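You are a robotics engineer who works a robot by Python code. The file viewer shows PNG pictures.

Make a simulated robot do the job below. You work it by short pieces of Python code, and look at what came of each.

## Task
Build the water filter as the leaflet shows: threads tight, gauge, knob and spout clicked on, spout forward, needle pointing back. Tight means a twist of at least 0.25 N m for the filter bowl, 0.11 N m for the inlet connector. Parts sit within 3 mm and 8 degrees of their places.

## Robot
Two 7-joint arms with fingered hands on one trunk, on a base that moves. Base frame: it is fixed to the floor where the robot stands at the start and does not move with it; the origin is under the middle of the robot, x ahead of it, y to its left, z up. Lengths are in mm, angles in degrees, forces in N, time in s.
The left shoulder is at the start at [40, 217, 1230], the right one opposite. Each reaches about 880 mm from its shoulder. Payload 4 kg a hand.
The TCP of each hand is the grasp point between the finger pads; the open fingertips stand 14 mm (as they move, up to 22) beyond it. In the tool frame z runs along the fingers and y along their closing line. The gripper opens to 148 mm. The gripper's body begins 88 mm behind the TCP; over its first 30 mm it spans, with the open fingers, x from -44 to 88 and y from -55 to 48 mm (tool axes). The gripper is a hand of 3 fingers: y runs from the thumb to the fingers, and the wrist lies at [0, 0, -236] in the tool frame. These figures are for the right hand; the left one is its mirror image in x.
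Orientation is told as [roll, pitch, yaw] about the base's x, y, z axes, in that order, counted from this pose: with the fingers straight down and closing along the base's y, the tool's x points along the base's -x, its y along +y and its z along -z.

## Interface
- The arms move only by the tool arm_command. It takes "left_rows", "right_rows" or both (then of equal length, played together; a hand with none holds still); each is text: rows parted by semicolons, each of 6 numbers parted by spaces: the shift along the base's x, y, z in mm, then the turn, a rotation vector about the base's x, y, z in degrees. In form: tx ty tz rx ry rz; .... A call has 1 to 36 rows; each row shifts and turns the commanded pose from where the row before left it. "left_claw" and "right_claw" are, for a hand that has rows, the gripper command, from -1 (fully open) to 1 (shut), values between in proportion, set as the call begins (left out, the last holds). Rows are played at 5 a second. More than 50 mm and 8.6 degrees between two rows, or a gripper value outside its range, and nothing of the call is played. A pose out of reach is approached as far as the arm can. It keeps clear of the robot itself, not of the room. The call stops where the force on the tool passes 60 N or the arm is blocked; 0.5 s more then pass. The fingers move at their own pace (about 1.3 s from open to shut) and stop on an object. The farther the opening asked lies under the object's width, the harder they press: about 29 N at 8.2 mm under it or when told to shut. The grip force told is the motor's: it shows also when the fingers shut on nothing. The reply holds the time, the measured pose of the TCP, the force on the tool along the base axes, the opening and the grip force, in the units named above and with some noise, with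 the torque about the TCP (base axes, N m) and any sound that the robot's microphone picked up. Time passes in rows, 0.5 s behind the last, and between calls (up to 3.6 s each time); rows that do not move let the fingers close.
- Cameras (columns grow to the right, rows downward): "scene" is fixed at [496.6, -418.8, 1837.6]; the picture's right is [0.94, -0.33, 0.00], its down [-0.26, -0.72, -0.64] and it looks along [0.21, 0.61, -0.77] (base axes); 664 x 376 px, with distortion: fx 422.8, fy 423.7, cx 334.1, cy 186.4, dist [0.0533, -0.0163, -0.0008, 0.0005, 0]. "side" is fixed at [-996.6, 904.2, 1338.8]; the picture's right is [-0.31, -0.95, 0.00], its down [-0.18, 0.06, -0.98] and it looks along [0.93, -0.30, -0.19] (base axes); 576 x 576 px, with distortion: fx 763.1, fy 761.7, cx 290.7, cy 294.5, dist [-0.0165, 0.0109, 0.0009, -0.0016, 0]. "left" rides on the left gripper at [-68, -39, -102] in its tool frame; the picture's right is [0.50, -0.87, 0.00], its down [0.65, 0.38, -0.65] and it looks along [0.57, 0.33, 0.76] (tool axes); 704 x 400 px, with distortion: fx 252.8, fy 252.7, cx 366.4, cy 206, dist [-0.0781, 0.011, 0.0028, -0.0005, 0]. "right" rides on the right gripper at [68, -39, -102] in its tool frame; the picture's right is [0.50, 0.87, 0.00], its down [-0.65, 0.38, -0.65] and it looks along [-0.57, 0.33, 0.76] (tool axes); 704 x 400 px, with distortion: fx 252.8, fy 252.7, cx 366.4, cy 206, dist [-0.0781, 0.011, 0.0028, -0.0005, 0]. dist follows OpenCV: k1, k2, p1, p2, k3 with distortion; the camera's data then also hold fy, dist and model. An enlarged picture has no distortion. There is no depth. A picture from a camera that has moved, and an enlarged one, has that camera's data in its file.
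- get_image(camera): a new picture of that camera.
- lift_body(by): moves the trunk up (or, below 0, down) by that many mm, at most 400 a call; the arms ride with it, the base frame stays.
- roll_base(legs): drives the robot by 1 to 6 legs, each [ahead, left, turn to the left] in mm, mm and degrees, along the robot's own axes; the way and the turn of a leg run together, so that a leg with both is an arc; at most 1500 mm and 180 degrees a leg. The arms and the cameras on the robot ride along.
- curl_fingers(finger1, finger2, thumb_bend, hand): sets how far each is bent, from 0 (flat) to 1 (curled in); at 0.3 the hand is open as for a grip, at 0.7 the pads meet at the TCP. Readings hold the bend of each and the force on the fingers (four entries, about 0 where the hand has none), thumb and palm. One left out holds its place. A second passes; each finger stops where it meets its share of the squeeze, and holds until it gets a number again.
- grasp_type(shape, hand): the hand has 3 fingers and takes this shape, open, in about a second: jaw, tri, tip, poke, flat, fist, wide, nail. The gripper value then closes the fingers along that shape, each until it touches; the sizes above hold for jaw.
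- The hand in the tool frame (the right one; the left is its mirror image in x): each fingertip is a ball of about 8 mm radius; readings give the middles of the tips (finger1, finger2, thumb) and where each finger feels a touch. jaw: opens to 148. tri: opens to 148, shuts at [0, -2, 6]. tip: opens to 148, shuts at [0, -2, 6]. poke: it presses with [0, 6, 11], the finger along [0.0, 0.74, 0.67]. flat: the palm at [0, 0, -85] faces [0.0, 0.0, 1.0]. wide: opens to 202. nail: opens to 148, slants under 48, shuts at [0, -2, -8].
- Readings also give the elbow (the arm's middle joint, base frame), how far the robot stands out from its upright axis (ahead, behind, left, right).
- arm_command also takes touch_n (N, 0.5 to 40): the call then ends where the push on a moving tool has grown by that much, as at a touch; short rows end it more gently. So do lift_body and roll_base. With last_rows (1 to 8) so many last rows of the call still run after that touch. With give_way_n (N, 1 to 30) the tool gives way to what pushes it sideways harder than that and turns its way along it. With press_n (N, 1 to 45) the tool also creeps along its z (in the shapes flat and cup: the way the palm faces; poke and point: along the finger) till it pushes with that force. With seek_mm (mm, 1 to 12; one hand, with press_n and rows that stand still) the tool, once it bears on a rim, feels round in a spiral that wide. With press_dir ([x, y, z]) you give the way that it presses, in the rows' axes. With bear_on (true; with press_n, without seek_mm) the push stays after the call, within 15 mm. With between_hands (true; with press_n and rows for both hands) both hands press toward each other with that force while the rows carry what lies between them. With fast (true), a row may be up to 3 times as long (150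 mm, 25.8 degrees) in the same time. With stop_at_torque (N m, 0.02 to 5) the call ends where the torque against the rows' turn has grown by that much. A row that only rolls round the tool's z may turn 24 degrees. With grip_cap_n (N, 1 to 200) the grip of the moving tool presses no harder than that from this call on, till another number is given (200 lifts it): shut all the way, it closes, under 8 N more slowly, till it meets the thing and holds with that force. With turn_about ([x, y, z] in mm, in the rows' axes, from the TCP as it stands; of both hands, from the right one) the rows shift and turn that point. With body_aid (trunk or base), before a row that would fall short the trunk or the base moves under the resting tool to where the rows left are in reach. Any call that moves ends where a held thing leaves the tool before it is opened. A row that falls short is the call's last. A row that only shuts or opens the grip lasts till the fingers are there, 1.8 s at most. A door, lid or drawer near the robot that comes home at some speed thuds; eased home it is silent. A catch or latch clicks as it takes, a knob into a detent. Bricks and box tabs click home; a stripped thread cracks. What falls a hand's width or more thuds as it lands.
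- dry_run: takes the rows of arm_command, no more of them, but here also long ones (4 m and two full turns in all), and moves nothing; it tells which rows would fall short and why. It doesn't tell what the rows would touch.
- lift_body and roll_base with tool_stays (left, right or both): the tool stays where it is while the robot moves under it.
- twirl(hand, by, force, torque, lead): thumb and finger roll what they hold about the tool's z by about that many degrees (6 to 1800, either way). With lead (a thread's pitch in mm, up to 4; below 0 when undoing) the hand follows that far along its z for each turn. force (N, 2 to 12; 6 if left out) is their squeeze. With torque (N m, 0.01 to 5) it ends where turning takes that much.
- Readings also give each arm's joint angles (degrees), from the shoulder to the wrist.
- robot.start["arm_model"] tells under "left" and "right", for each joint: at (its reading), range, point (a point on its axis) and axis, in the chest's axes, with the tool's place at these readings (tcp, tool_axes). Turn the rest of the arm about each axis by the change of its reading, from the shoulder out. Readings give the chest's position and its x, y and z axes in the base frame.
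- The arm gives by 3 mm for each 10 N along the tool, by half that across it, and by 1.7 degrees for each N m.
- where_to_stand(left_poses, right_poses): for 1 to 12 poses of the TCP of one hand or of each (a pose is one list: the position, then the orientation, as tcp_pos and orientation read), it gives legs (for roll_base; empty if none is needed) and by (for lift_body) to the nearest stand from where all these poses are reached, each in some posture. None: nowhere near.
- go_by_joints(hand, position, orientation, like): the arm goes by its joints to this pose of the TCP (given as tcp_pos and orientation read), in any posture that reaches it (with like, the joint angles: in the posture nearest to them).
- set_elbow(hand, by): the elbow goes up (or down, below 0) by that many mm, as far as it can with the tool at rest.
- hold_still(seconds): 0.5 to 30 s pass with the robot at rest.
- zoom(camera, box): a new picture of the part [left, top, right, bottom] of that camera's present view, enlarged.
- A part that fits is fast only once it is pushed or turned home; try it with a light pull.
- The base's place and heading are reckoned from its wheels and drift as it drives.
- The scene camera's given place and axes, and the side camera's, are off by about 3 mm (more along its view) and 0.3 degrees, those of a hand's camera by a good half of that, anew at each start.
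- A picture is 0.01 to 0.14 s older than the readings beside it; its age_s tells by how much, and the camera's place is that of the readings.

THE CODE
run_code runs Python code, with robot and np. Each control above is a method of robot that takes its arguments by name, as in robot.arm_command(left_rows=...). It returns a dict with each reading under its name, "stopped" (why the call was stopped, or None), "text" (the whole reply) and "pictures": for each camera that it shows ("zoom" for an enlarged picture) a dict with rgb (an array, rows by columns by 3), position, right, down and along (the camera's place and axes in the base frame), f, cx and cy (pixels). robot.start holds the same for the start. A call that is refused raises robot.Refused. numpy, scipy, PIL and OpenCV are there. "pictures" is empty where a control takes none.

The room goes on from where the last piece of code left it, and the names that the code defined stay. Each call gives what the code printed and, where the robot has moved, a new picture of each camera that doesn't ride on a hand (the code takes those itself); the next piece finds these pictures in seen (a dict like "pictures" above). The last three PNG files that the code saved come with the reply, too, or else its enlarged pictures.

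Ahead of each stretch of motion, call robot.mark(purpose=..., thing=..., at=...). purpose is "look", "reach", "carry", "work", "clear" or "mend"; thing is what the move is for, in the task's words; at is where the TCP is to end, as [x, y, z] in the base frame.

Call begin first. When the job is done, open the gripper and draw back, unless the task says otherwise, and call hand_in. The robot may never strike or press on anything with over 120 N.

Request:
begin()

```text
The code runs in /workdir/runs/start0.
clock: 0.0
left_tcp_pos: [352.9, 393.5, 1134.5]
left_orientation: [0.0, 0.0, 0.0]
left_force: [0.6, 0.2, 0.3]
left_torque: [0.0, 0.03, 0.04]
left_gripper_width: 147.8
left_grip_force: 0.2
left_shape: jaw
left_bend: [0.3, 0.3, 0.3]
left_finger forces: [0.0, 0.0, 0.0, 0.0, 0.0, 0.0]
left_fingertips: [[-71.0, 40.4, 5.8], [70.9, 40.9, 6.5], [0.2, -82.0, 5.9]]
left_joint angles: [-16.1, 115.0, 26.6, 119.9, -97.3, 103.1, -84.0]
left_elbow: [113.1, 544.5, 1381.1]
right_tcp_pos: [382.6, 24.3, 1173.2]
right_orientation: [0.0, 0.1, 0.0]
right_force: [-0.8, -1.3, 0.0]
right_torque: [-0.01, 0.0, 0.04]
right_gripper_width: 147.9
right_grip_force: 0.0
right_shape: jaw
right_bend: [0.3, 0.3, 0.3]
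right_finger forces: [0.0, 0.0, 0.1, 0.0, 0.0, 0.1]
right_fingertips: [[70.8, 42.0, 5.8], [-70.8, 41.2, 5.7], [-0.8, -81.2, 6.1]]
right_joint angles: [121.3, 10.7, -93.9, 103.1, -91.9, 103.1, 147.9]
right_elbow: [353.9, -254.1, 1418.7]
trunk travel left (down, up): [-400.0, 106.0]
robot x, y, heading: [2.7, -1.1, -0.1]
stands out: [465.0, 276.0, 624.0, 305.0]
chest position: [3.7, 3.3, 1228.7]
chest axes: [[1.0, 0.0, -0.0036], [0.0, 1.0, -0.0018], [0.0036, 0.0018, 1.0]]
at 0 s; pictures: scene, side
```

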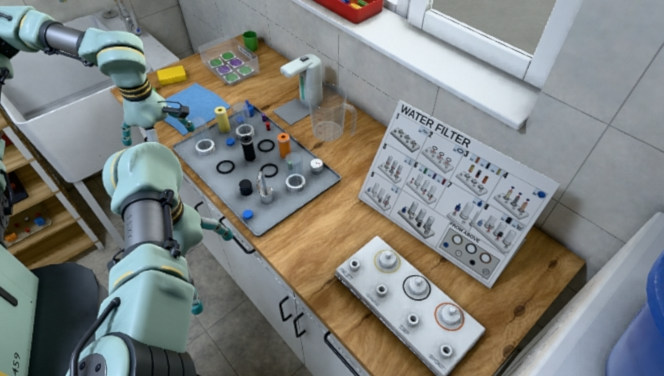

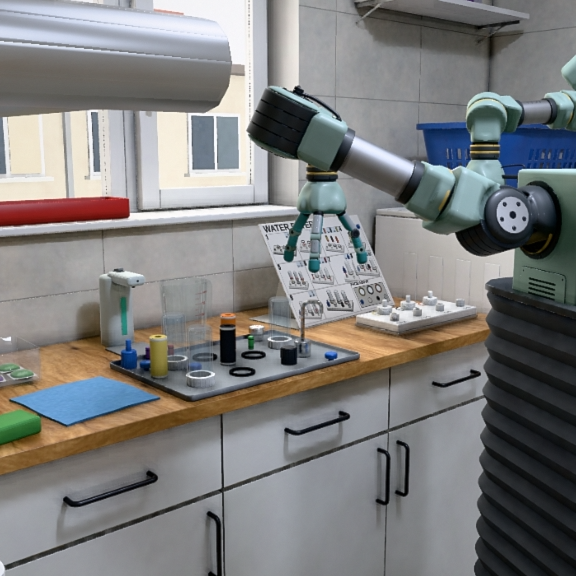

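```python
from PIL import Image
def sv(p,name,scale=1):
    im=Image.fromarray(np.asarray(p['rgb']).astype('uint8'))
    if scale!=1: im=im.resize((int(im.width*scale),int(im.height*scale)),Image.LANCZOS)
    im.save(name); return im
Z={}
def zoom(cam,box,name,scale=1):
    r=robot.zoom(camera=cam,box=box); p=r['pictures']['zoom']; Z[name]=p; sv(p,name+'.png',scale); return p
p=zoom('scene',[355,95,565,295],'leaf'); print({k:v for k,v in p.items() if k!='rgb'}, p['rgb'].shape)
zoom('scene',[170,90,350,245],'tray')
zoom('scene',[330,230,495,376],'base')
print(robot.start.keys()); print(robot.start['arm_model'])
```

```text
{'position': array([ 496.6, -418.8, 1837.6]), 'right': array([ 0.9425, -0.3342,  0.    ]), 'down': array([-0.256 , -0.722 , -0.6428]), 'along': array([ 0.2148,  0.6059, -0.766 ]), 'f': 800.5, 'cx': 96.9, 'cy': 172.0, 'age_s': 0.045} (377, 664, 3)
dict_keys(['stopped', 'text', 'clock', 'left_tcp_pos', 'left_orientation', 'left_force', 'left_torque', 'left_gripper_width', 'left_grip_force', 'left_shape', 'left_bend', 'left_finger forces', 'left_fingertips', 'left_joint angles', 'left_elbow', 'right_tcp_pos', 'right_orientation', 'right_force', 'right_torque', 'right_gripper_width', 'right_grip_force', 'right_shape', 'right_bend', 'right_finger forces', 'right_fingertips', 'right_joint angles', 'right_elbow', 'trunk travel left (down, up)', 'robot x, y, heading', 'stands out', 'chest position', 'chest axes', 'pictures', 'arm_model'])
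{'left': {'at': [-16.15, 114.97, 26.65, 119.92, -97.26, 103.05, -83.96], 'range': [[-66.0, 170.0], [-23.0, 147.0], [-147.0, 147.0], [2.0, 144.0], [-164.0, 164.0], [-164.0, 164.0], [-172.0, 172.0]], 'point': [[35.6, 144.1, 1.2], [35.6, 214.3, 1.3], [48.3, 313.5, 46.0], [107.1, 539.4, 154.6], [194.4, 505.4, 160.5], [342.4, 389.0, 145.8], [342.8, 389.2, 90.9]], 'axis': [[0.0, -1.0, -0.0018], [0.9615, 0.0005, -0.2746], [-0.1159, -0.9058, -0.4076], [0.2088, 0.379, -0.9016], [-0.7839, 0.6161, 0.0775], [0.0874, 0.8598, 0.5031], [-0.0064, -0.0027, 1.0]], 'slides': [False, False, False, False, False, False, False], 'tcp': [343.9, 389.7, -89.8], 'tool_axes': [[-1.0, -0.0005, -0.0064], [-0.0005, 1.0, 0.0027], [0.0064, 0.0027, -1.0]]}, 'right': {'at': [121.34, 10.7, -93.9, 103.13, -91.86, 103.15, 147.91], 'range': [[-66.0, 170.0], [-23.0, 147.0], [-147.0, 147.0], [2.0, 144.0], [-164.0, 164.0], [-164.0, 164.0], [-172.0, 172.0]], 'point': [[35.6, -148.7, 0.7], [35.6, -218.8, 0.6], [127.3, -239.3, 56.8], [347.2, -257.5, 189.4], [372.9, -167.7, 197.9], [372.6, 20.7, 183.3], [372.9, 20.8, 128.3]], 'axis': [[0.0, -1.0, -0.0018], [0.5231, 0.0016, -0.8522], [0.8374, -0.1867, 0.5137], [-0.5112, 0.0652, 0.857], [-0.0018, 0.997, -0.077], [-0.7304, 0.4615, -0.5035], [0.0063, 0.0027, -1.0]], 'slides': [False, False, False, False, False, False, False], 'tcp': [374.1, 21.3, -52.3], 'tool_axes': [[-1.0, 0.0001, -0.0063], [0.0001, 1.0, 0.0027], [0.0063, 0.0027, -1.0]]}}
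at 0 s; pictures: leaf.png, tray.png, base.png
```

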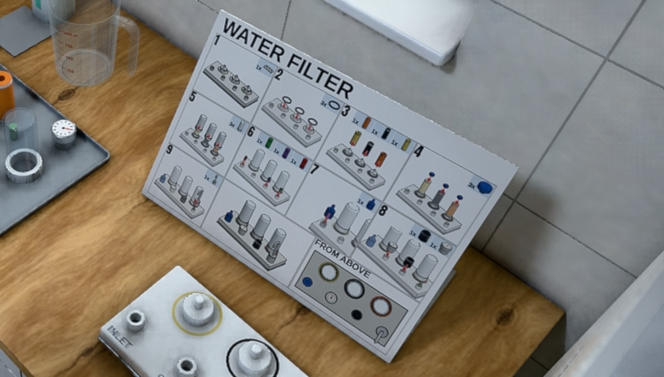

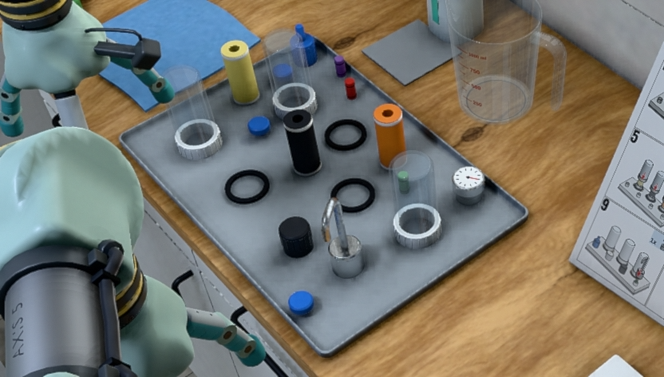

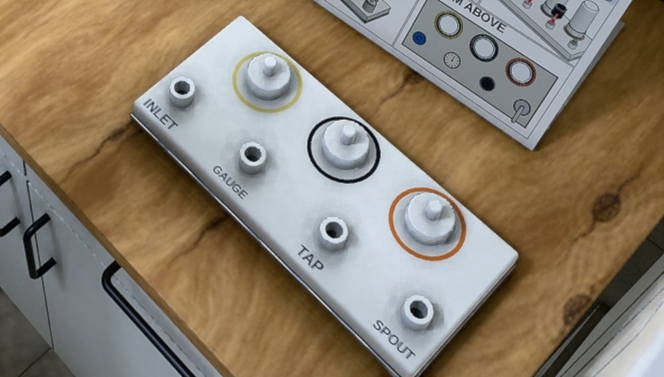

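```python
zoom('scene',[375,110,485,175],'l1',1.6)
zoom('scene',[440,150,550,215],'l2',1.6)
zoom('scene',[355,150,465,215],'l3',1.6)
```

```text
at 0 s; pictures: l1.png, l2.png, l3.png
```

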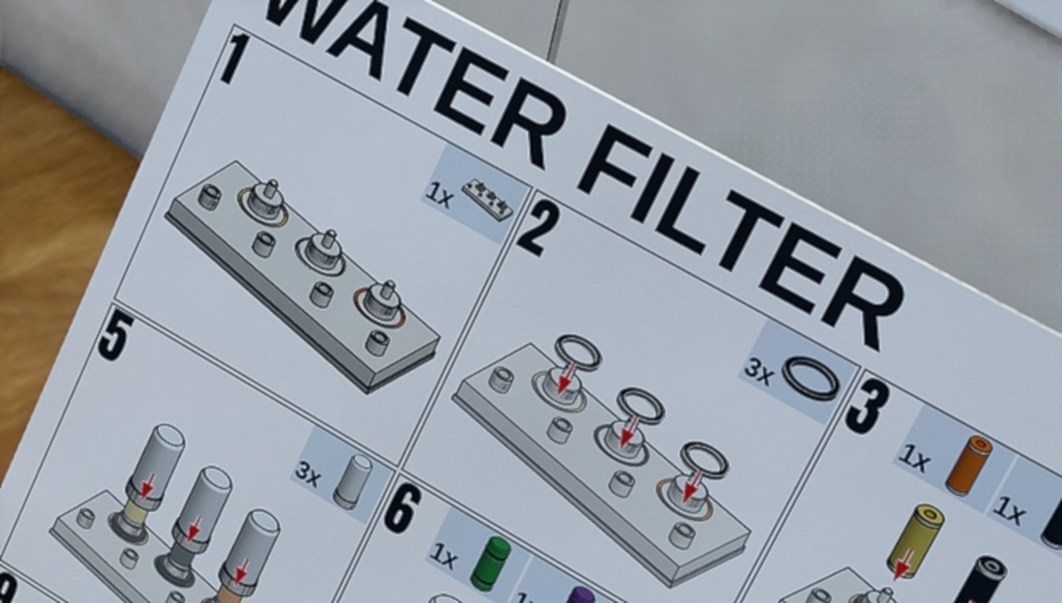

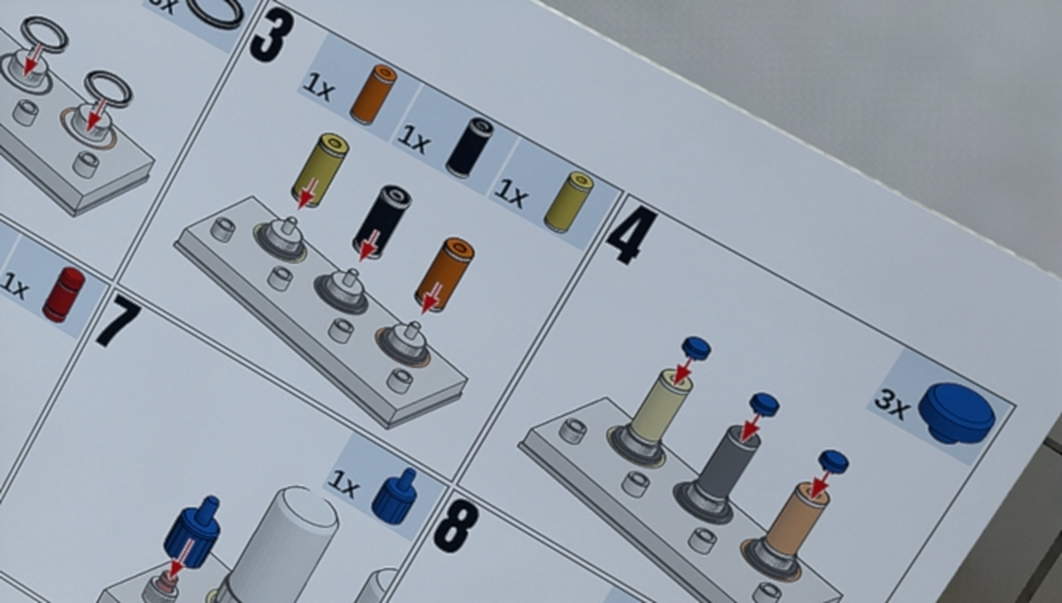

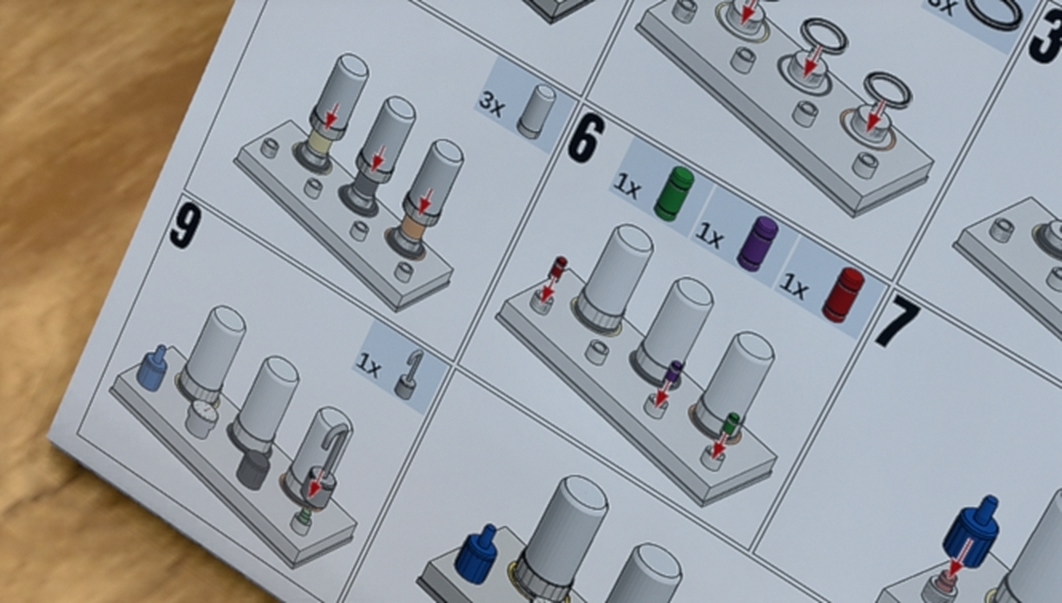

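```python
zoom('scene',[430,185,540,250],'l4',1.6)
zoom('scene',[385,185,495,250],'l5',1.6)
zoom('scene',[420,220,530,290],'l6',1.6)
```

```text
at 0 s; pictures: l4.png, l5.png, l6.png
```

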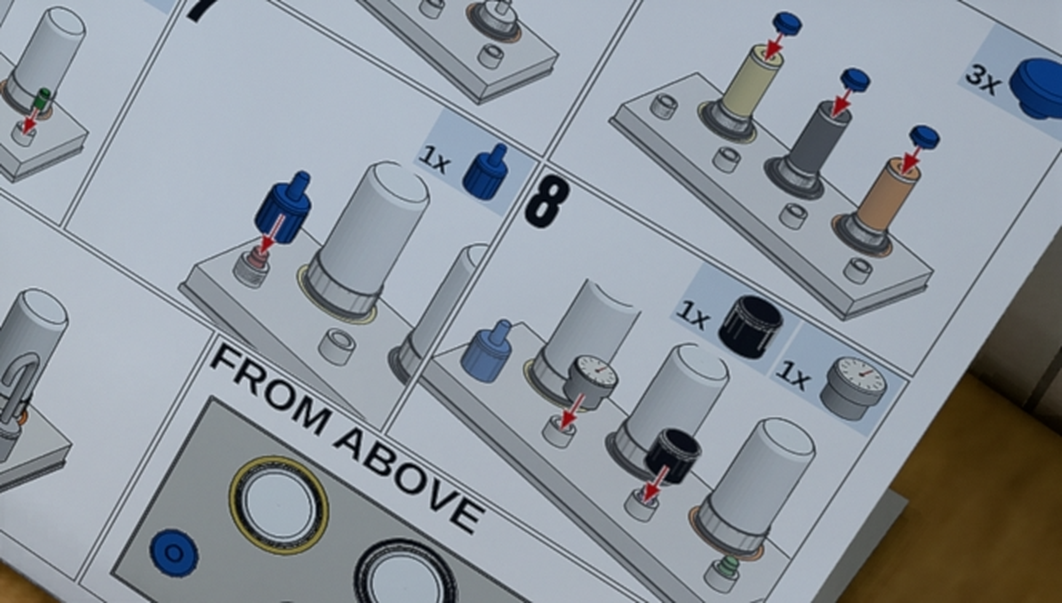

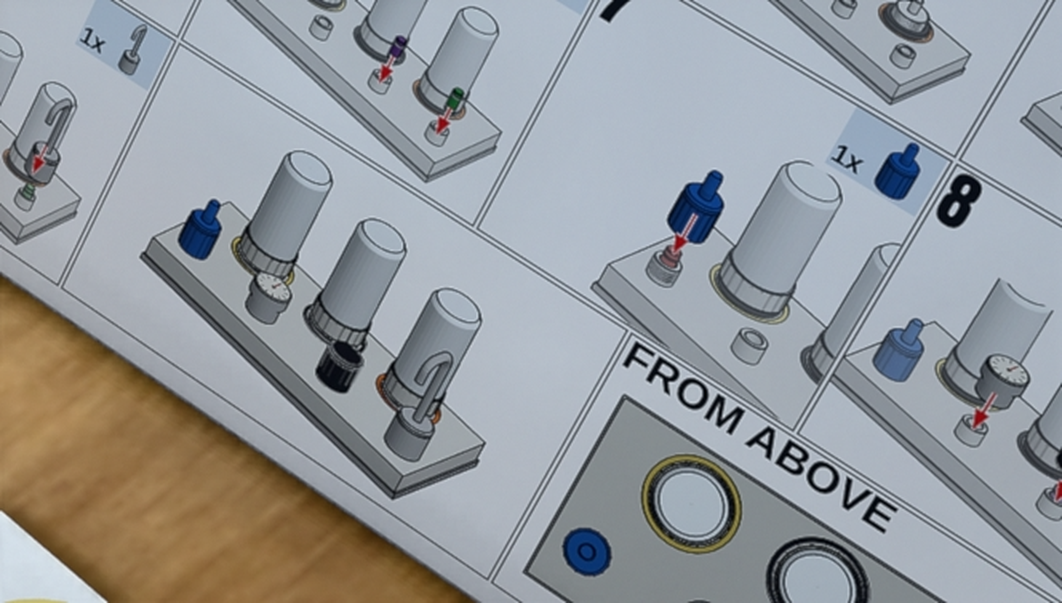

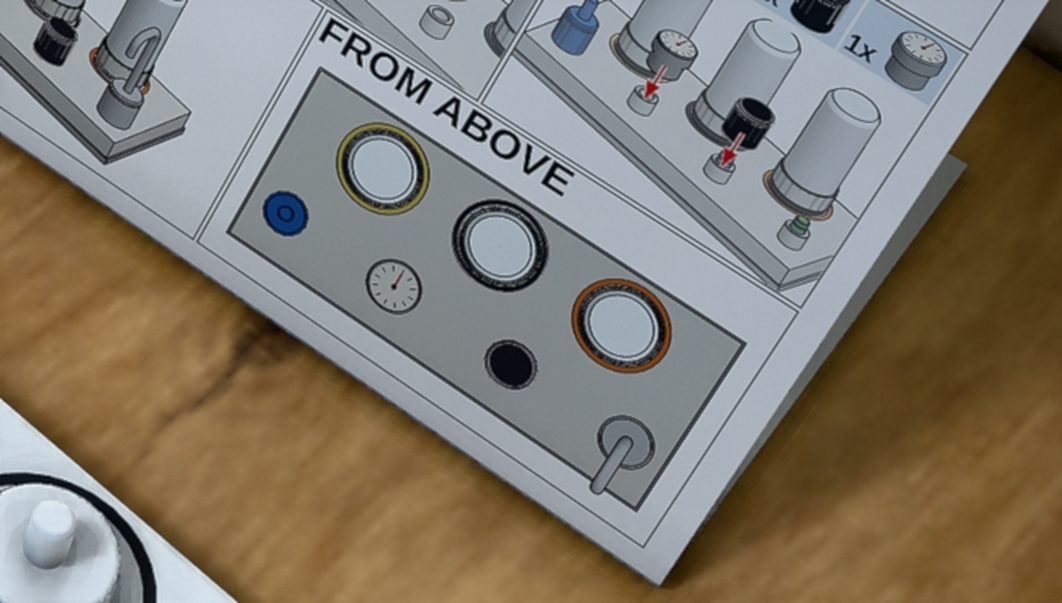

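```python
zoom('scene',[190,95,300,160],'t1',1.6)
zoom('scene',[235,135,345,200],'t2',1.6)
zoom('scene',[205,165,315,230],'t3',1.6)
```

```text
at 0 s; pictures: t1.png, t2.png, t3.png
```

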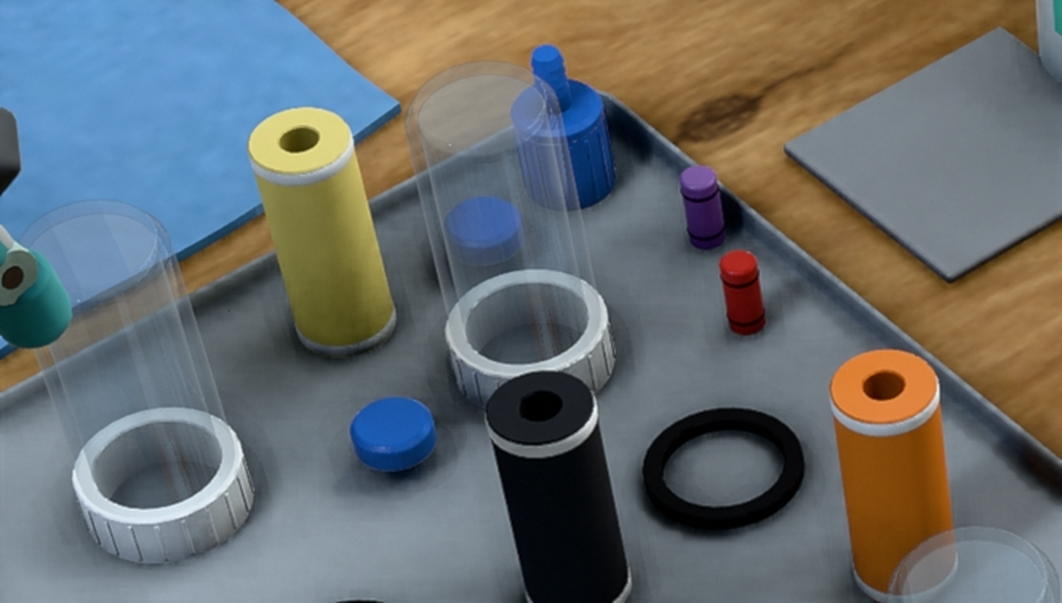

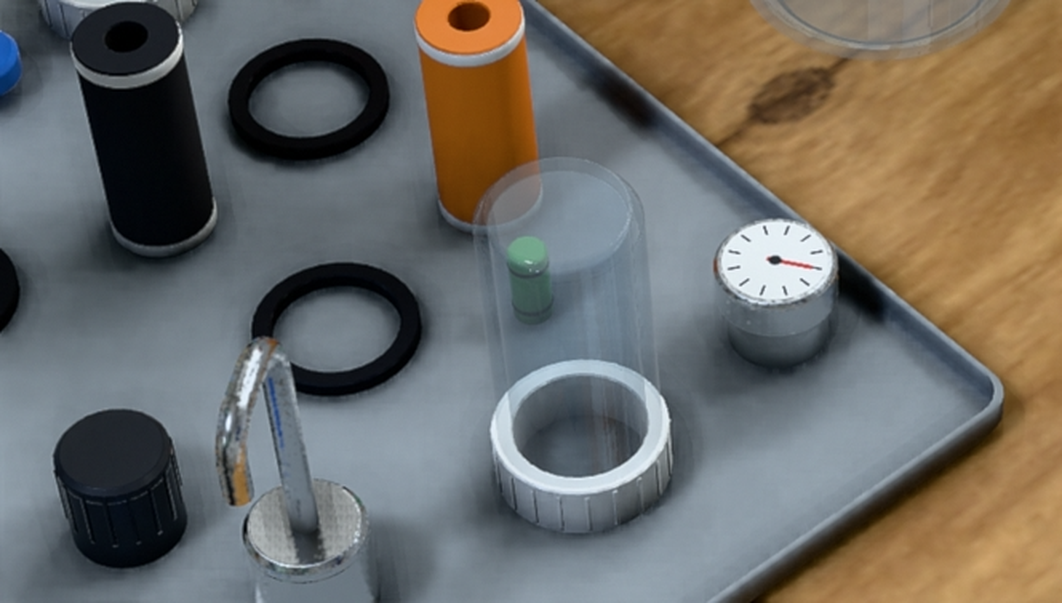

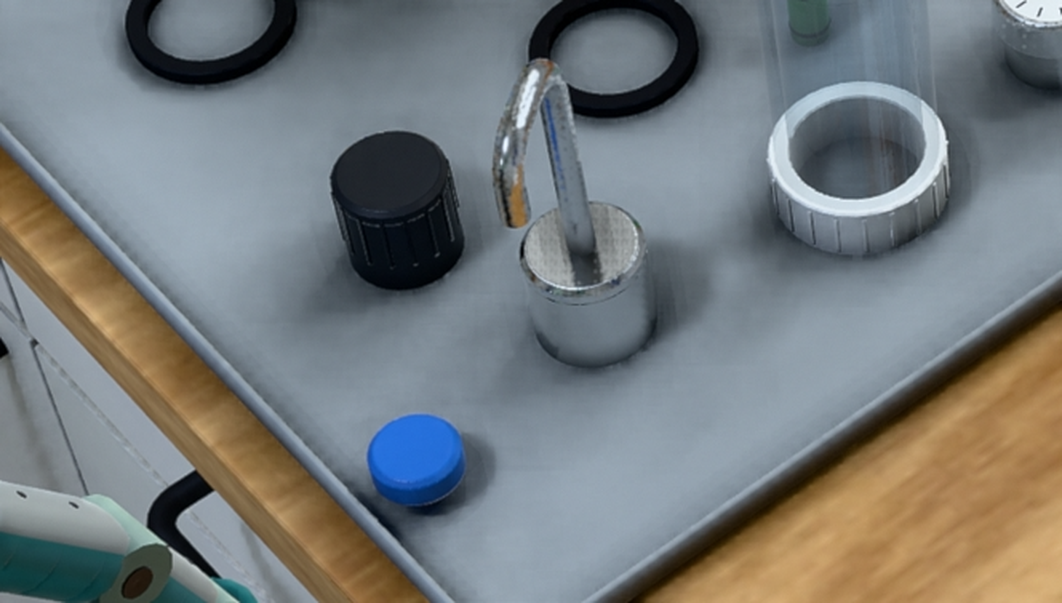

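```python
zoom('side',[105,290,235,420],'s1',1.7)
zoom('side',[220,280,350,410],'s2',1.7)
zoom('side',[350,250,480,380],'s3',1.7)
```

```text
at 0 s; pictures: s1.png, s2.png, s3.png
```

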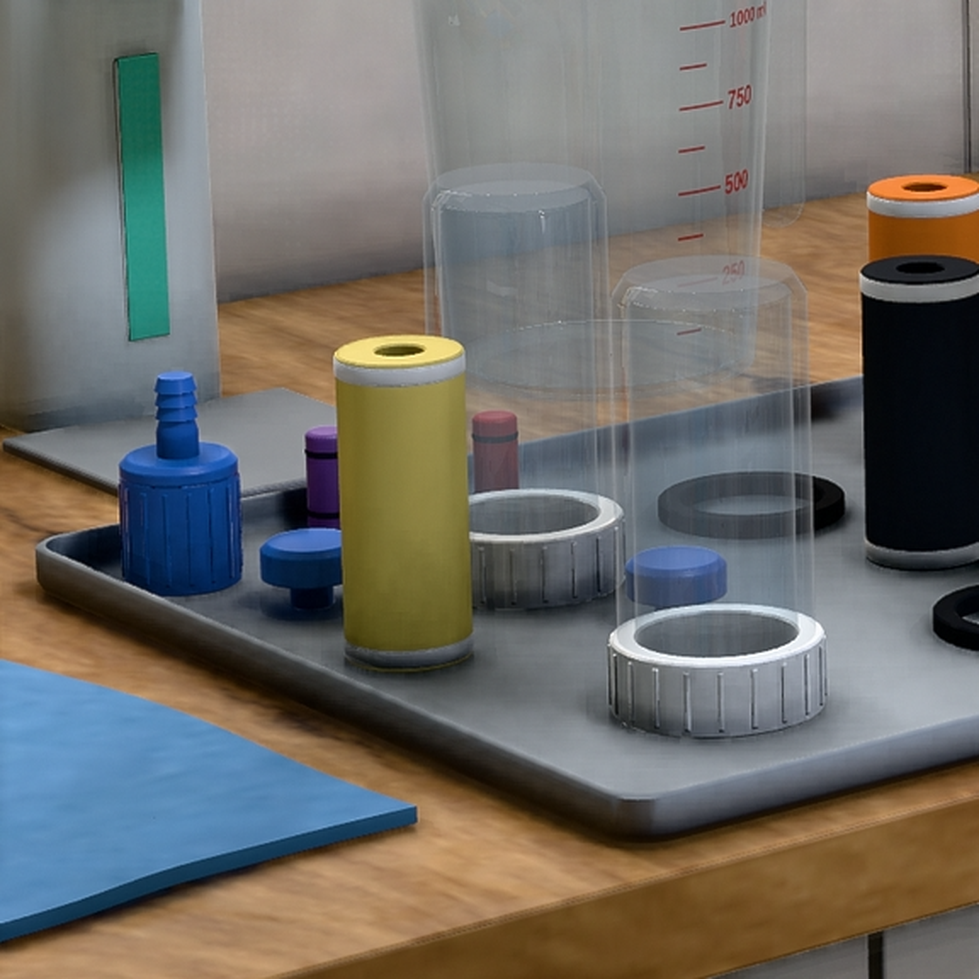

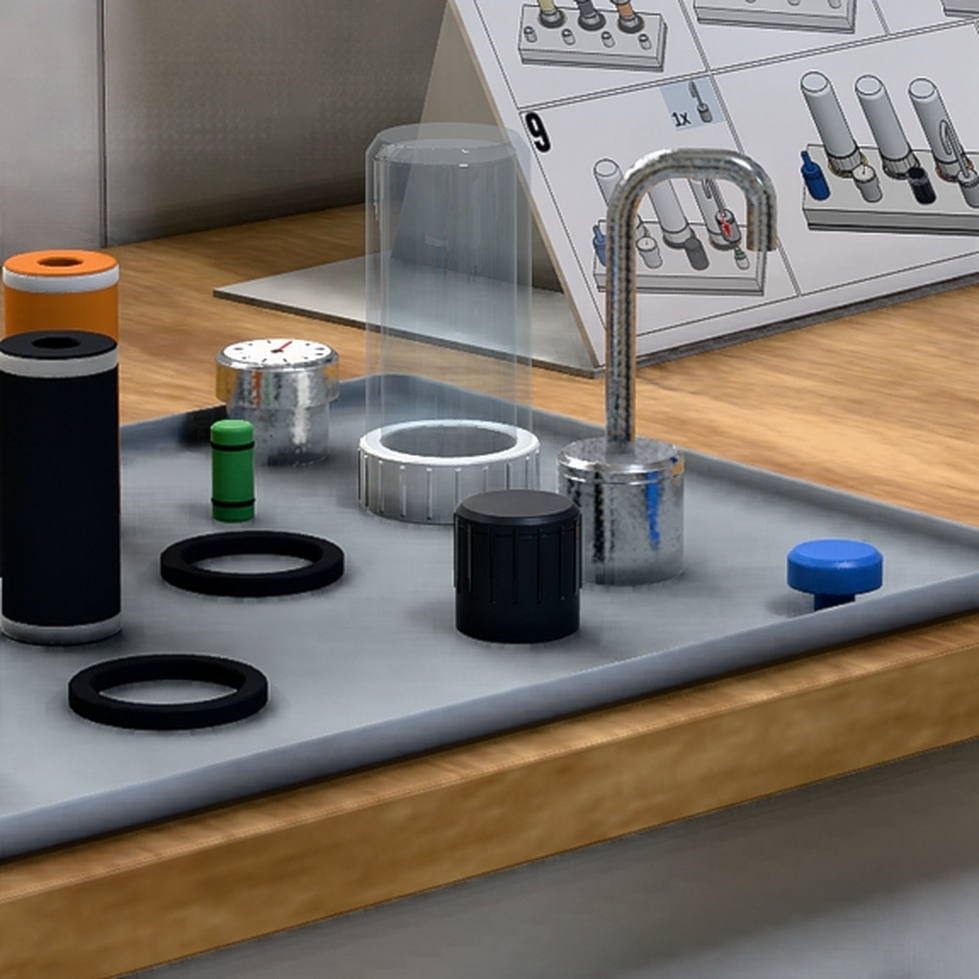

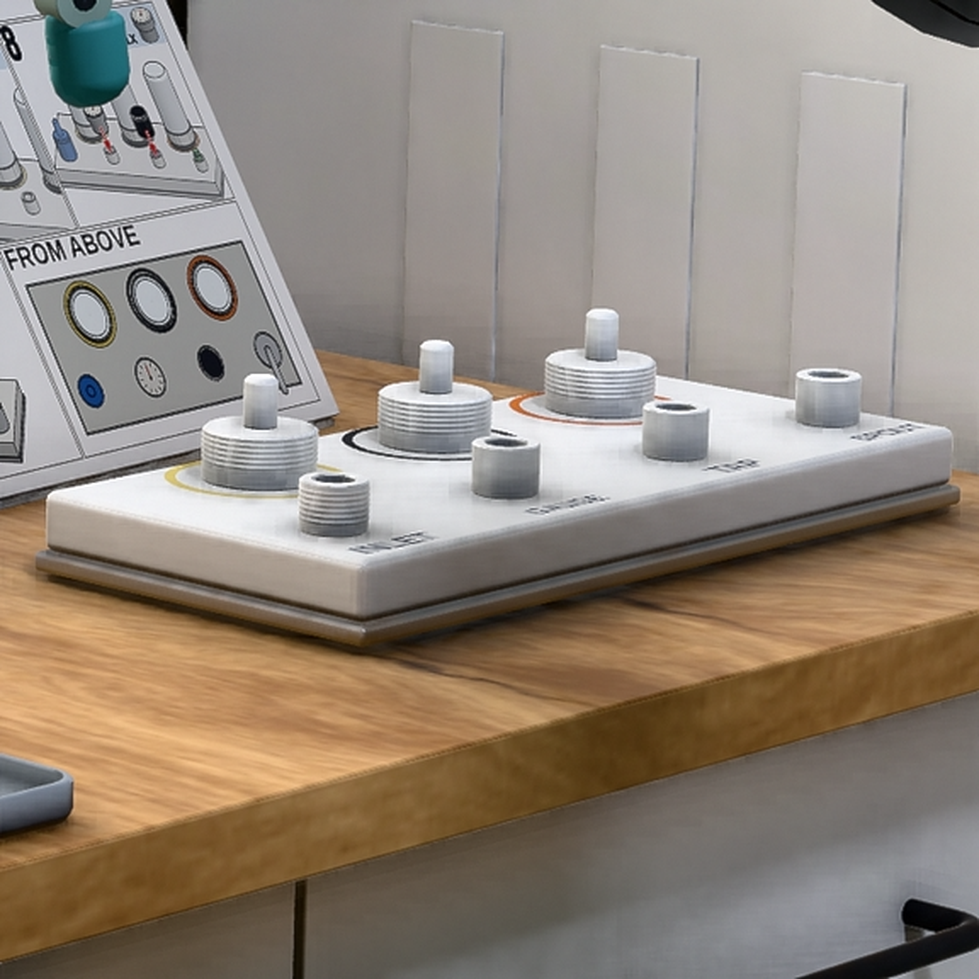

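```python
zoom('scene',[330,235,440,300],'b1',1.6)
zoom('scene',[385,290,495,370],'b2',1.6)
zoom('scene',[175,130,285,195],'t4',1.6)
for k in ['b1','b2','t1','s1']: print({a:v for a,v in Z[k].items() if a!='rgb'},Z[k]['rgb'].shape)
print({a:v for a,v in robot.start['pictures']['scene'].items() if a!='rgb'})
```

```text
{'position': array([ 496.6, -418.8, 1837.6]), 'right': array([ 0.9425, -0.3342,  0.    ]), 'down': array([-0.256 , -0.722 , -0.6428]), 'along': array([ 0.2148,  0.6059, -0.766 ]), 'f': 2462.8, 'cx': 36.7, 'cy': -281.8, 'age_s': 0.045} (377, 664, 3)
{'position': array([ 496.6, -418.8, 1837.6]), 'right': array([ 0.9425, -0.3342,  0.    ]), 'down': array([-0.256 , -0.722 , -0.6428]), 'along': array([ 0.2148,  0.6059, -0.766 ]), 'f': 2012.5, 'cx': -166.9, 'cy': -487.5, 'age_s': 0.045} (377, 664, 3)
{'position': array([ 496.6, -418.8, 1837.6]), 'right': array([ 0.9425, -0.3342,  0.    ]), 'down': array([-0.256 , -0.722 , -0.6428]), 'along': array([ 0.2148,  0.6059, -0.766 ]), 'f': 2459.8, 'cx': 847.4, 'cy': 528.6, 'age_s': 0.045} (377, 664, 3)
{'position': array([-996.6,  904.2, 1338.8]), 'right': array([-0.3104, -0.9506,  0.    ]), 'down': array([-0.1763,  0.0576, -0.9827]), 'along': array([ 0.9341, -0.305 , -0.1854]), 'f': 3374.2, 'cx': 821.3, 'cy': 20.0, 'age_s': 0.072} (576, 576, 3)
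{'position': array([ 496.6, -418.8, 1837.6]), 'right': array([ 0.9425, -0.3342,  0.    ]), 'down': array([-0.256 , -0.722 , -0.6428]), 'along': array([ 0.2148,  0.6059, -0.766 ]), 'f': 422.8, 'cx': 334.1, 'cy': 186.4, 'fy': 423.7, 'dist': array([ 0.0533, -0.0163, -0.0008,  0.0005,  0.    ]), 'model': 'radial', 'age_s': 0.045}
at 0 s; pictures: b1.png, b2.png, t4.png
```

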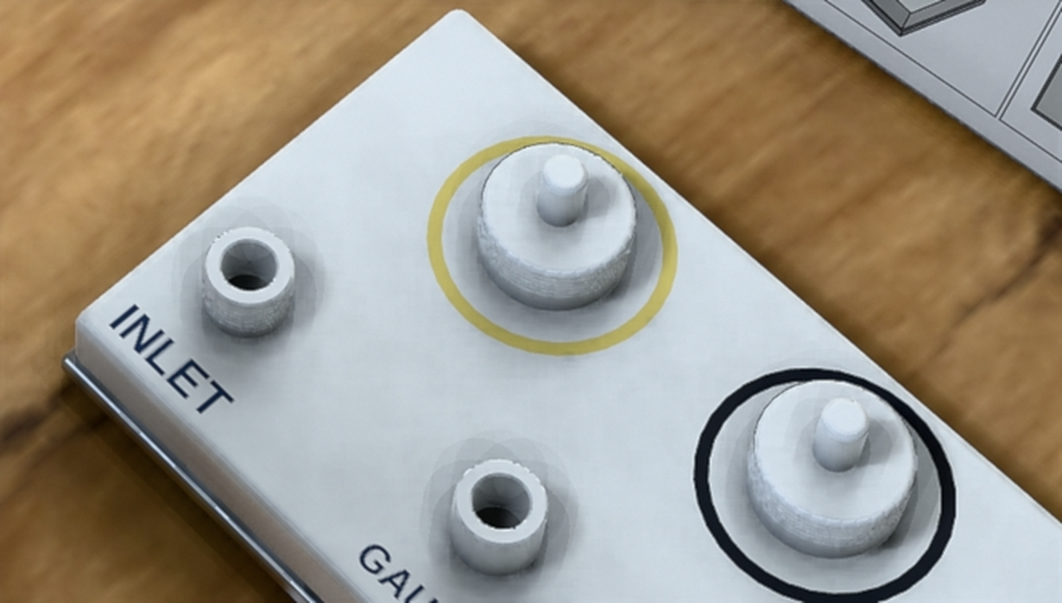

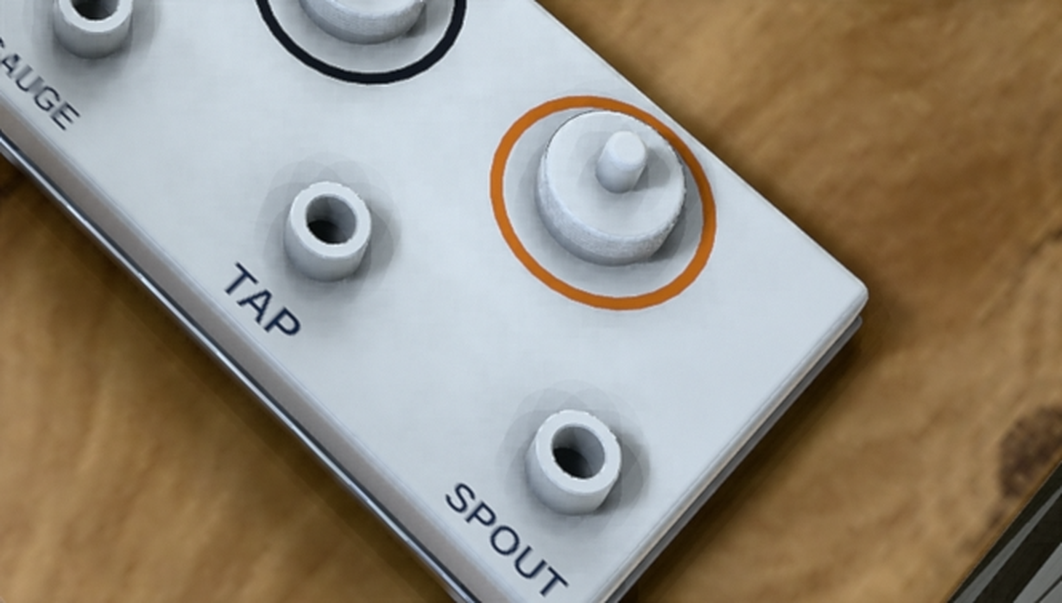

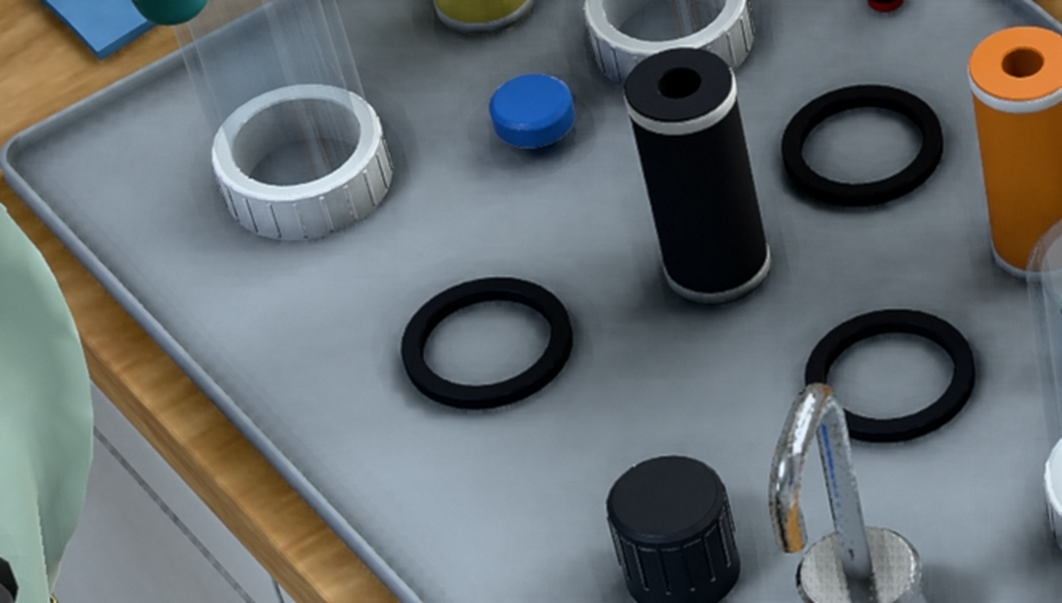

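```python
import cv2
SC={'t1':1.6,'t2':1.6,'t3':1.6,'t4':1.6,'b1':1.6,'b2':1.6,'s1':1.7,'s2':1.7,'s3':1.7}
def ray(p,u,v,s=1):
    u=(u+0.5)/s-0.5; v=(v+0.5)/s-0.5
    if 'dist' in p and p.get('dist') is not None:
        K=np.array([[p['f'],0,p['cx']],[0,p.get('fy',p['f']),p['cy']],[0,0,1]])
        x,y=cv2.undistortPoints(np.array([[[u,v]]],float),K,np.array(p['dist'],float))[0,0]
    else: x=(u-p['cx'])/p['f']; y=(v-p['cy'])/p['f']
    d=np.array(p['along'])+x*np.array(p['right'])+y*np.array(p['down'])
    return np.array(p['position'],float),d/np.linalg.norm(d)
def proj(p,P,s=1):
    P=np.atleast_2d(P)-np.array(p['position']); 
    c=np.stack([P@np.array(p['right']),P@np.array(p['down']),P@np.array(p['along'])],1)
    if 'dist' in p and p.get('dist') is not None:
        K=np.array([[p['f'],0,p['cx']],[0,p.get('fy',p['f']),p['cy']],[0,0,1]])
        uv=cv2.projectPoints(c,np.zeros(3),np.zeros(3),K,np.array(p['dist'],float))[0][:,0]
    else: uv=np.stack([p['cx']+p['f']*c[:,0]/c[:,2],p['cy']+p['f']*c[:,1]/c[:,2]],1)
    return (uv+0.5)*s-0.5
def tri(rs):
    A=np.zeros((3,3));b=np.zeros(3)
    for o,d in rs:
        M=np.eye(3)-np.outer(d,d);A+=M;b+=M@o
    P=np.linalg.solve(A,b)
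    return P,[np.linalg.norm(np.cross(P-o,d)) for o,d in rs]
def R_(n,u,v): return ray(Z[n],u,v,SC.get(n,1))
def onz(r,z): o,d=r; return o+d*(z-o[2])/d[2]
F={
'yel top':[('t1',299,139),('s1',399,350)],
'blk top':[('t1',541,406),('s2',57,343)],
'org top':[('t1',884,385),('s2',61,262)],
'conn tip':[('t1',546,57),('s1',175,376)],
'purple':[('t1',699,179),('s1',325,431)],
'red':[('t1',739,263),('s1',494,415)],
'green':[('t2',527,250),('s2',232,425)],
'cap1':[('t1',392,426),('s1',676,559)],
'cap2':[('t1',483,222),('s1',311,541)],
'cap3':[('t3',416,450),('s2',835,553)],
'knob':[('t3',391,172),('s2',517,503)],
'gauge':[('t2',775,260),('s2',277,352)],
'ring1':[('t4',486,338),('s2',169,679)],
'ring2':[('t2',337,323),('s2',252,552)],
'ring3':[('t1',723,463),('s1',752,492)],
'bowl1 collar':[('t1',160,465),('s1',717,634)],
'bowl2 collar':[('t1',528,326),('s1',527,515)],
'bowl3 collar':[('t2',580,426),('s2',449,442)],
'bowl1 top':[('t1',92,250),('s1',708,275)],
'bowl2 top':[('t1',482,108),('s1',514,180)],
'bowl3 top':[('t2',560,212),('s2',448,138)],
'spout base':[('t3',583,245),('s2',620,456)],
'spout end':[('t3',516,222),('s2',763,249)],
'pinY':[('b1',564,172),('s3',260,378)],
'pinK':[('b1',843,418),('s3',436,344)],
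'pinO':[('b2',627,149),('s3',602,312)],
'bossY':[('b1',559,207),('s3',260,427)],
'bossK':[('b1',836,454),('s3',435,392)],
'bossO':[('b2',614,173),('s3',600,359)],
'inlet':[('b1',249,265),('s3',334,479)],
'gport':[('b1',500,500),('s3',506,443)],
'tap':[('b2',330,219),('s3',676,407)],
'sport':[('b2',577,450),('s3',828,374)],
'corner FL':[('b1',78,322),('s3',358,566)],
'corner BL':[('b1',459,12),('s3',50,497)],
}
T={}
for k,v in F.items():
    P,e=tri([R_(*a) for a in v]); T[k]=P; print(k,P.round(1),np.round(e,1))
```

```text
yel top [507.9 691.7 967.2] [4. 4.]
blk top [558.7 535.4 967.2] [4.6 4.6]
org top [664.8 508.8 967. ] [4.8 4.8]
conn tip [599.7 741.4 941.4] [4.8 4.8]
purple [640.8 694.6 911.1] [5.2 5.2]
red [643.5 644.9 911.6] [5. 5.]
green [664.7 455.1 911.8] [5.3 5.3]
cap1 [513.4 616.1 900.4] [5.1 5.1]
cap2 [563.5 709.6 900.4] [4.7 4.7]
cap3 [506.2 316.4 900.5] [5.5 5.5]
knob [520.8 409.  919.2] [5.3 5.3]
gauge [738.1 420.2 916.1] [5.4 5.4]
ring1 [479.4 523.4 888.8] [5.1 5.1]
ring2 [601.6 466.1 888.5] [5.4 5.4]
ring3 [617.6 573.2 888.6] [5.3 5.3]
bowl1 collar [435.6 620.8 902. ] [4.4 4.4]
bowl2 collar [567.4 648.4 901.6] [4.7 4.7]
bowl3 collar [661.9 385.6 901.7] [5.5 5.5]
bowl1 top [436.  620.9 998.2] [4.7 4.7]
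bowl2 top [567.7 649.4 998.1] [4.9 4.9]
bowl3 top [662.6 385.8 998.1] [5.3 5.3]
spout base [569.6 361.4 918. ] [4.9 4.9]
spout end [549.2 323.3 981.9] [5.9 5.9]
pinY [804.   49.1 946.7] [6.9 6.9]
pinK [840.9 -38.7 947. ] [7.5 7.5]
pinO [ 878.6 -126.7  947.3] [7.7 7.7]
bossY [804.3  48.7 929.2] [6.7 6.7]
bossK [841.7 -39.4 929. ] [7.7 7.7]
bossO [ 878.6 -126.4  929.6] [7.6 7.6]
inlet [720.7  60.2 928.4] [6.6 6.6]
gport [756.  -23.2 928.6] [6.9 6.9]
tap [ 793.3 -111.   928.8] [7.4 7.4]
sport [ 828.7 -194.3  929.4] [7.8 7.8]
corner FL [677.2  70.8 908.2] [7.6 7.6]
corner BL [810.5 126.3 907.8] [6.5 6.5]
at 0 s; pictures: none, as the robot has not moved
```

```python
zoom('side',[260,160,390,290],'h1',1.7); SC['h1']=1.7
zoom('scene',[105,75,215,160],'h2',1.6); SC['h2']=1.6
zoom('scene',[150,190,260,325],'h3',1.6); SC['h3']=1.6
from scipy.spatial.transform import Rotation as Rot
R0=np.diag([-1.,1,-1])
def Rtool(o): return Rot.from_euler('xyz',o,degrees=True).as_matrix()@R0
def tips(r,h): return np.array(r[h+'_tcp_pos'])+np.array(r[h+'_fingertips'])@Rtool(r[h+'_orientation']).T
for h in ['left','right']:
    tp=tips(robot.start,h); print(h,tp)
    for n in ['h1','h2','h3']: print(n,proj(Z[n],tp,SC[n]).round(0).tolist())
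```

```text
left [[ 423.9  433.9 1128.7]
 [ 282.   434.4 1128. ]
 [ 352.7  311.5 1128.6]]
h1 [[255.0, 744.0], [439.0, 825.0], [791.0, 760.0]]
h2 [[738.0, 379.0], [310.0, 476.0], [560.0, 678.0]]
h3 [[464.0, -274.0], [194.0, -213.0], [351.0, -85.0]]
right [[ 311.78998493   66.3        1167.52357808]
 [ 453.38994379   65.5        1167.37643943]
 [ 383.38935228  -56.9        1167.09861303]]
h1 [[1713.0, 594.0], [1443.0, 541.0], [1954.0, 552.0]]
h2 [[438.0, 1290.0], [994.0, 1137.0], [790.0, 1634.0]]
h3 [[274.0, 301.0], [625.0, 204.0], [497.0, 518.0]]
at 0 s; pictures: h1.png, h2.png, h3.png
```

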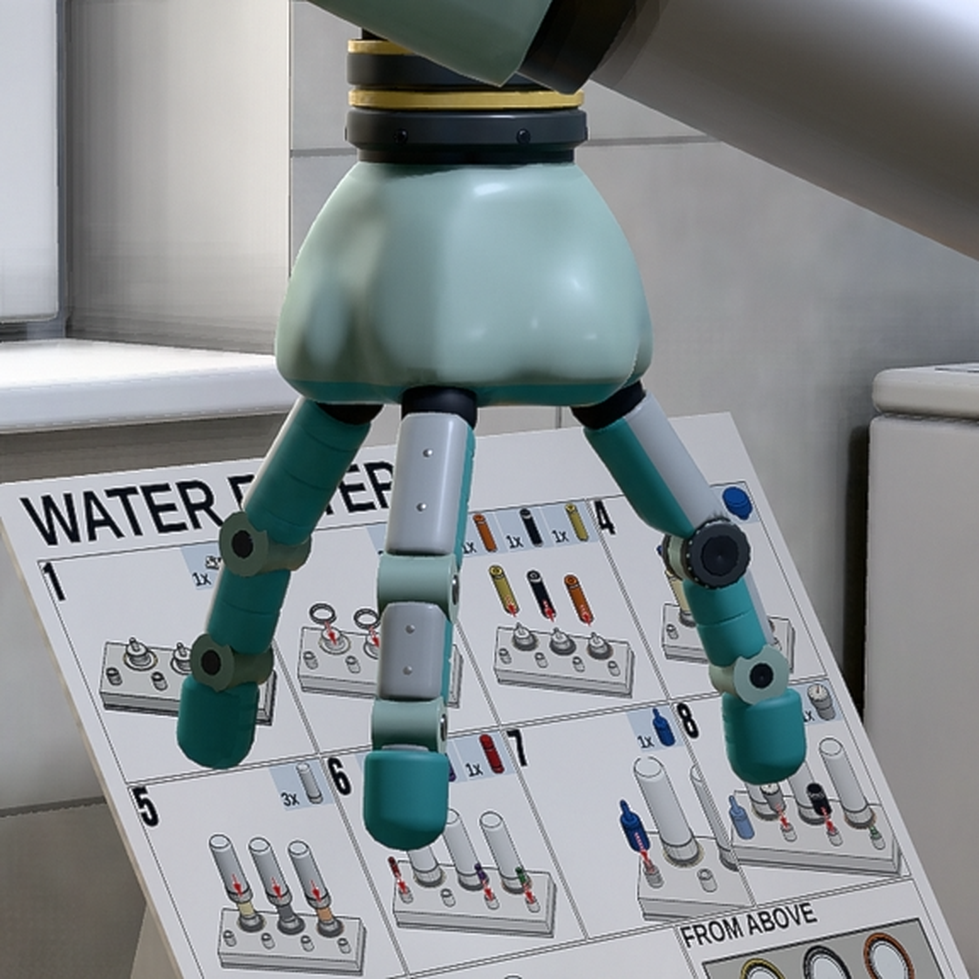

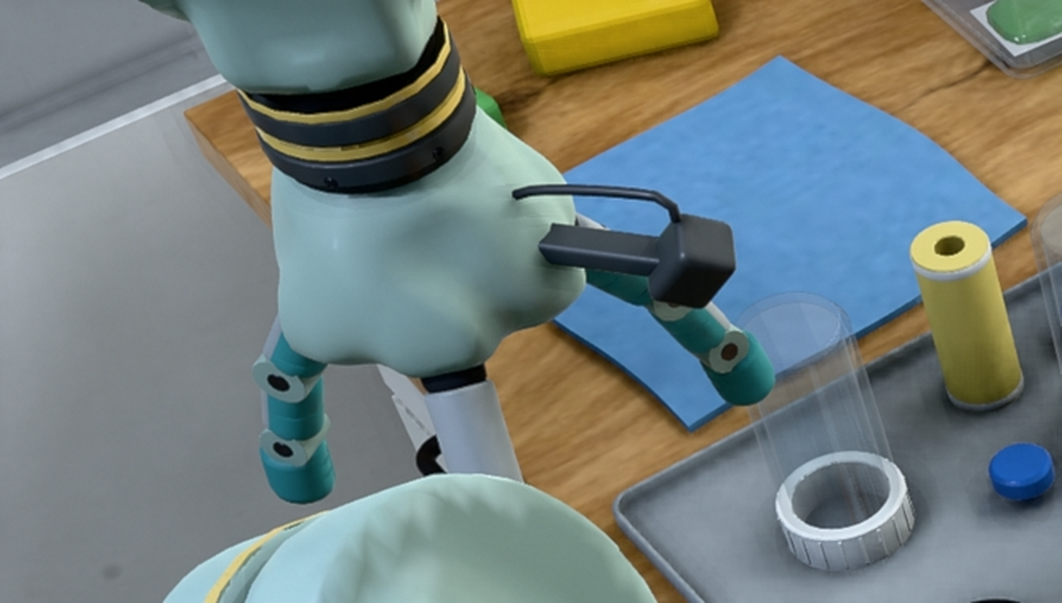

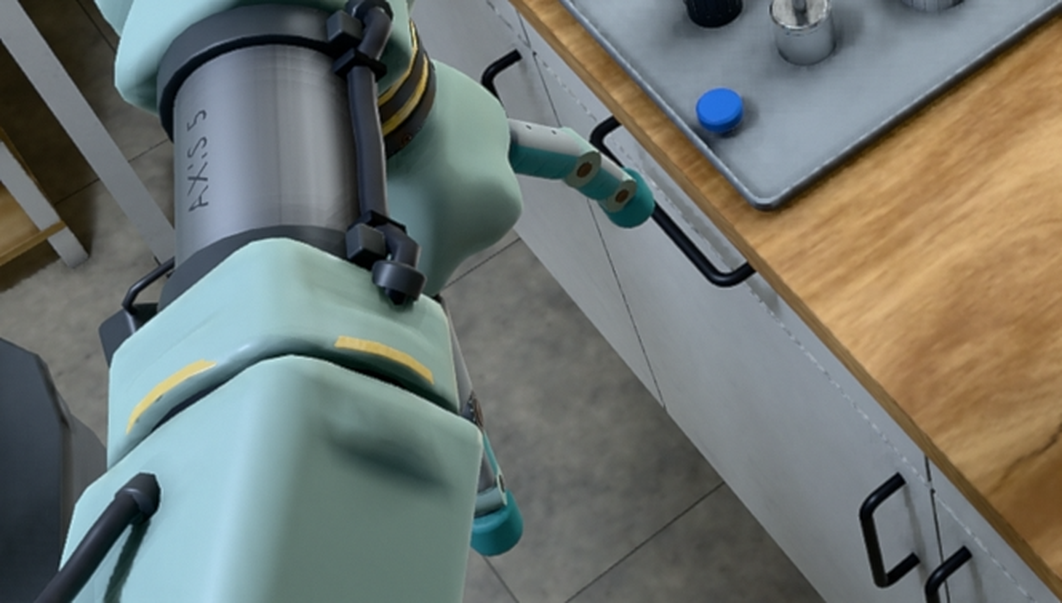

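```python
H={}
for h in ['left','right']:
    r=robot.get_image(camera=h); H[h+'0']=r['pictures'][h]; sv(H[h+'0'],h+'0.png',1.6)
    print({a:v for a,v in H[h+'0'].items() if a!='rgb'}); print(r.keys())
    print(proj(H[h+'0'],tips(robot.start,h),1.6))
```

```text
{'position': array([ 419.4,  356.1, 1235.7]), 'right': array([-4.992e-01, -8.665e-01,  5.000e-04]), 'down': array([-0.6552,  0.378 ,  0.6541]), 'along': array([-0.5669,  0.3262, -0.7564]), 'f': 252.8, 'cx': 366.4, 'cy': 206.0, 'fy': 252.7, 'dist': array([-0.0781,  0.011 ,  0.0028, -0.0005,  0.    ]), 'model': 'radial', 'age_s': 0.05}
dict_keys(['stopped', 'text', 'taken', 'pictures'])
[[327.25395719 168.85703796]
 [588.02754331 437.08431315]
 [851.62019228 171.28237042]]
{'position': array([ 314.8,  -13.3, 1274.7]), 'right': array([-0.4996,  0.8663, -0.0016]), 'down': array([0.6561, 0.3796, 0.6522]), 'along': array([ 0.5656,  0.3247, -0.7581]), 'f': 252.8, 'cx': 366.4, 'cy': 206.0, 'fy': 252.7, 'dist': array([-0.0781,  0.011 ,  0.0028, -0.0005,  0.    ]), 'model': 'radial', 'age_s': 0.029}
dict_keys(['stopped', 'text', 'taken', 'pictures'])
[[844.98575718 178.14226986]
 [584.77895759 440.43236732]
 [325.10323905 178.92949576]]
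at 0 s; pictures: left0.png, right0.png
```

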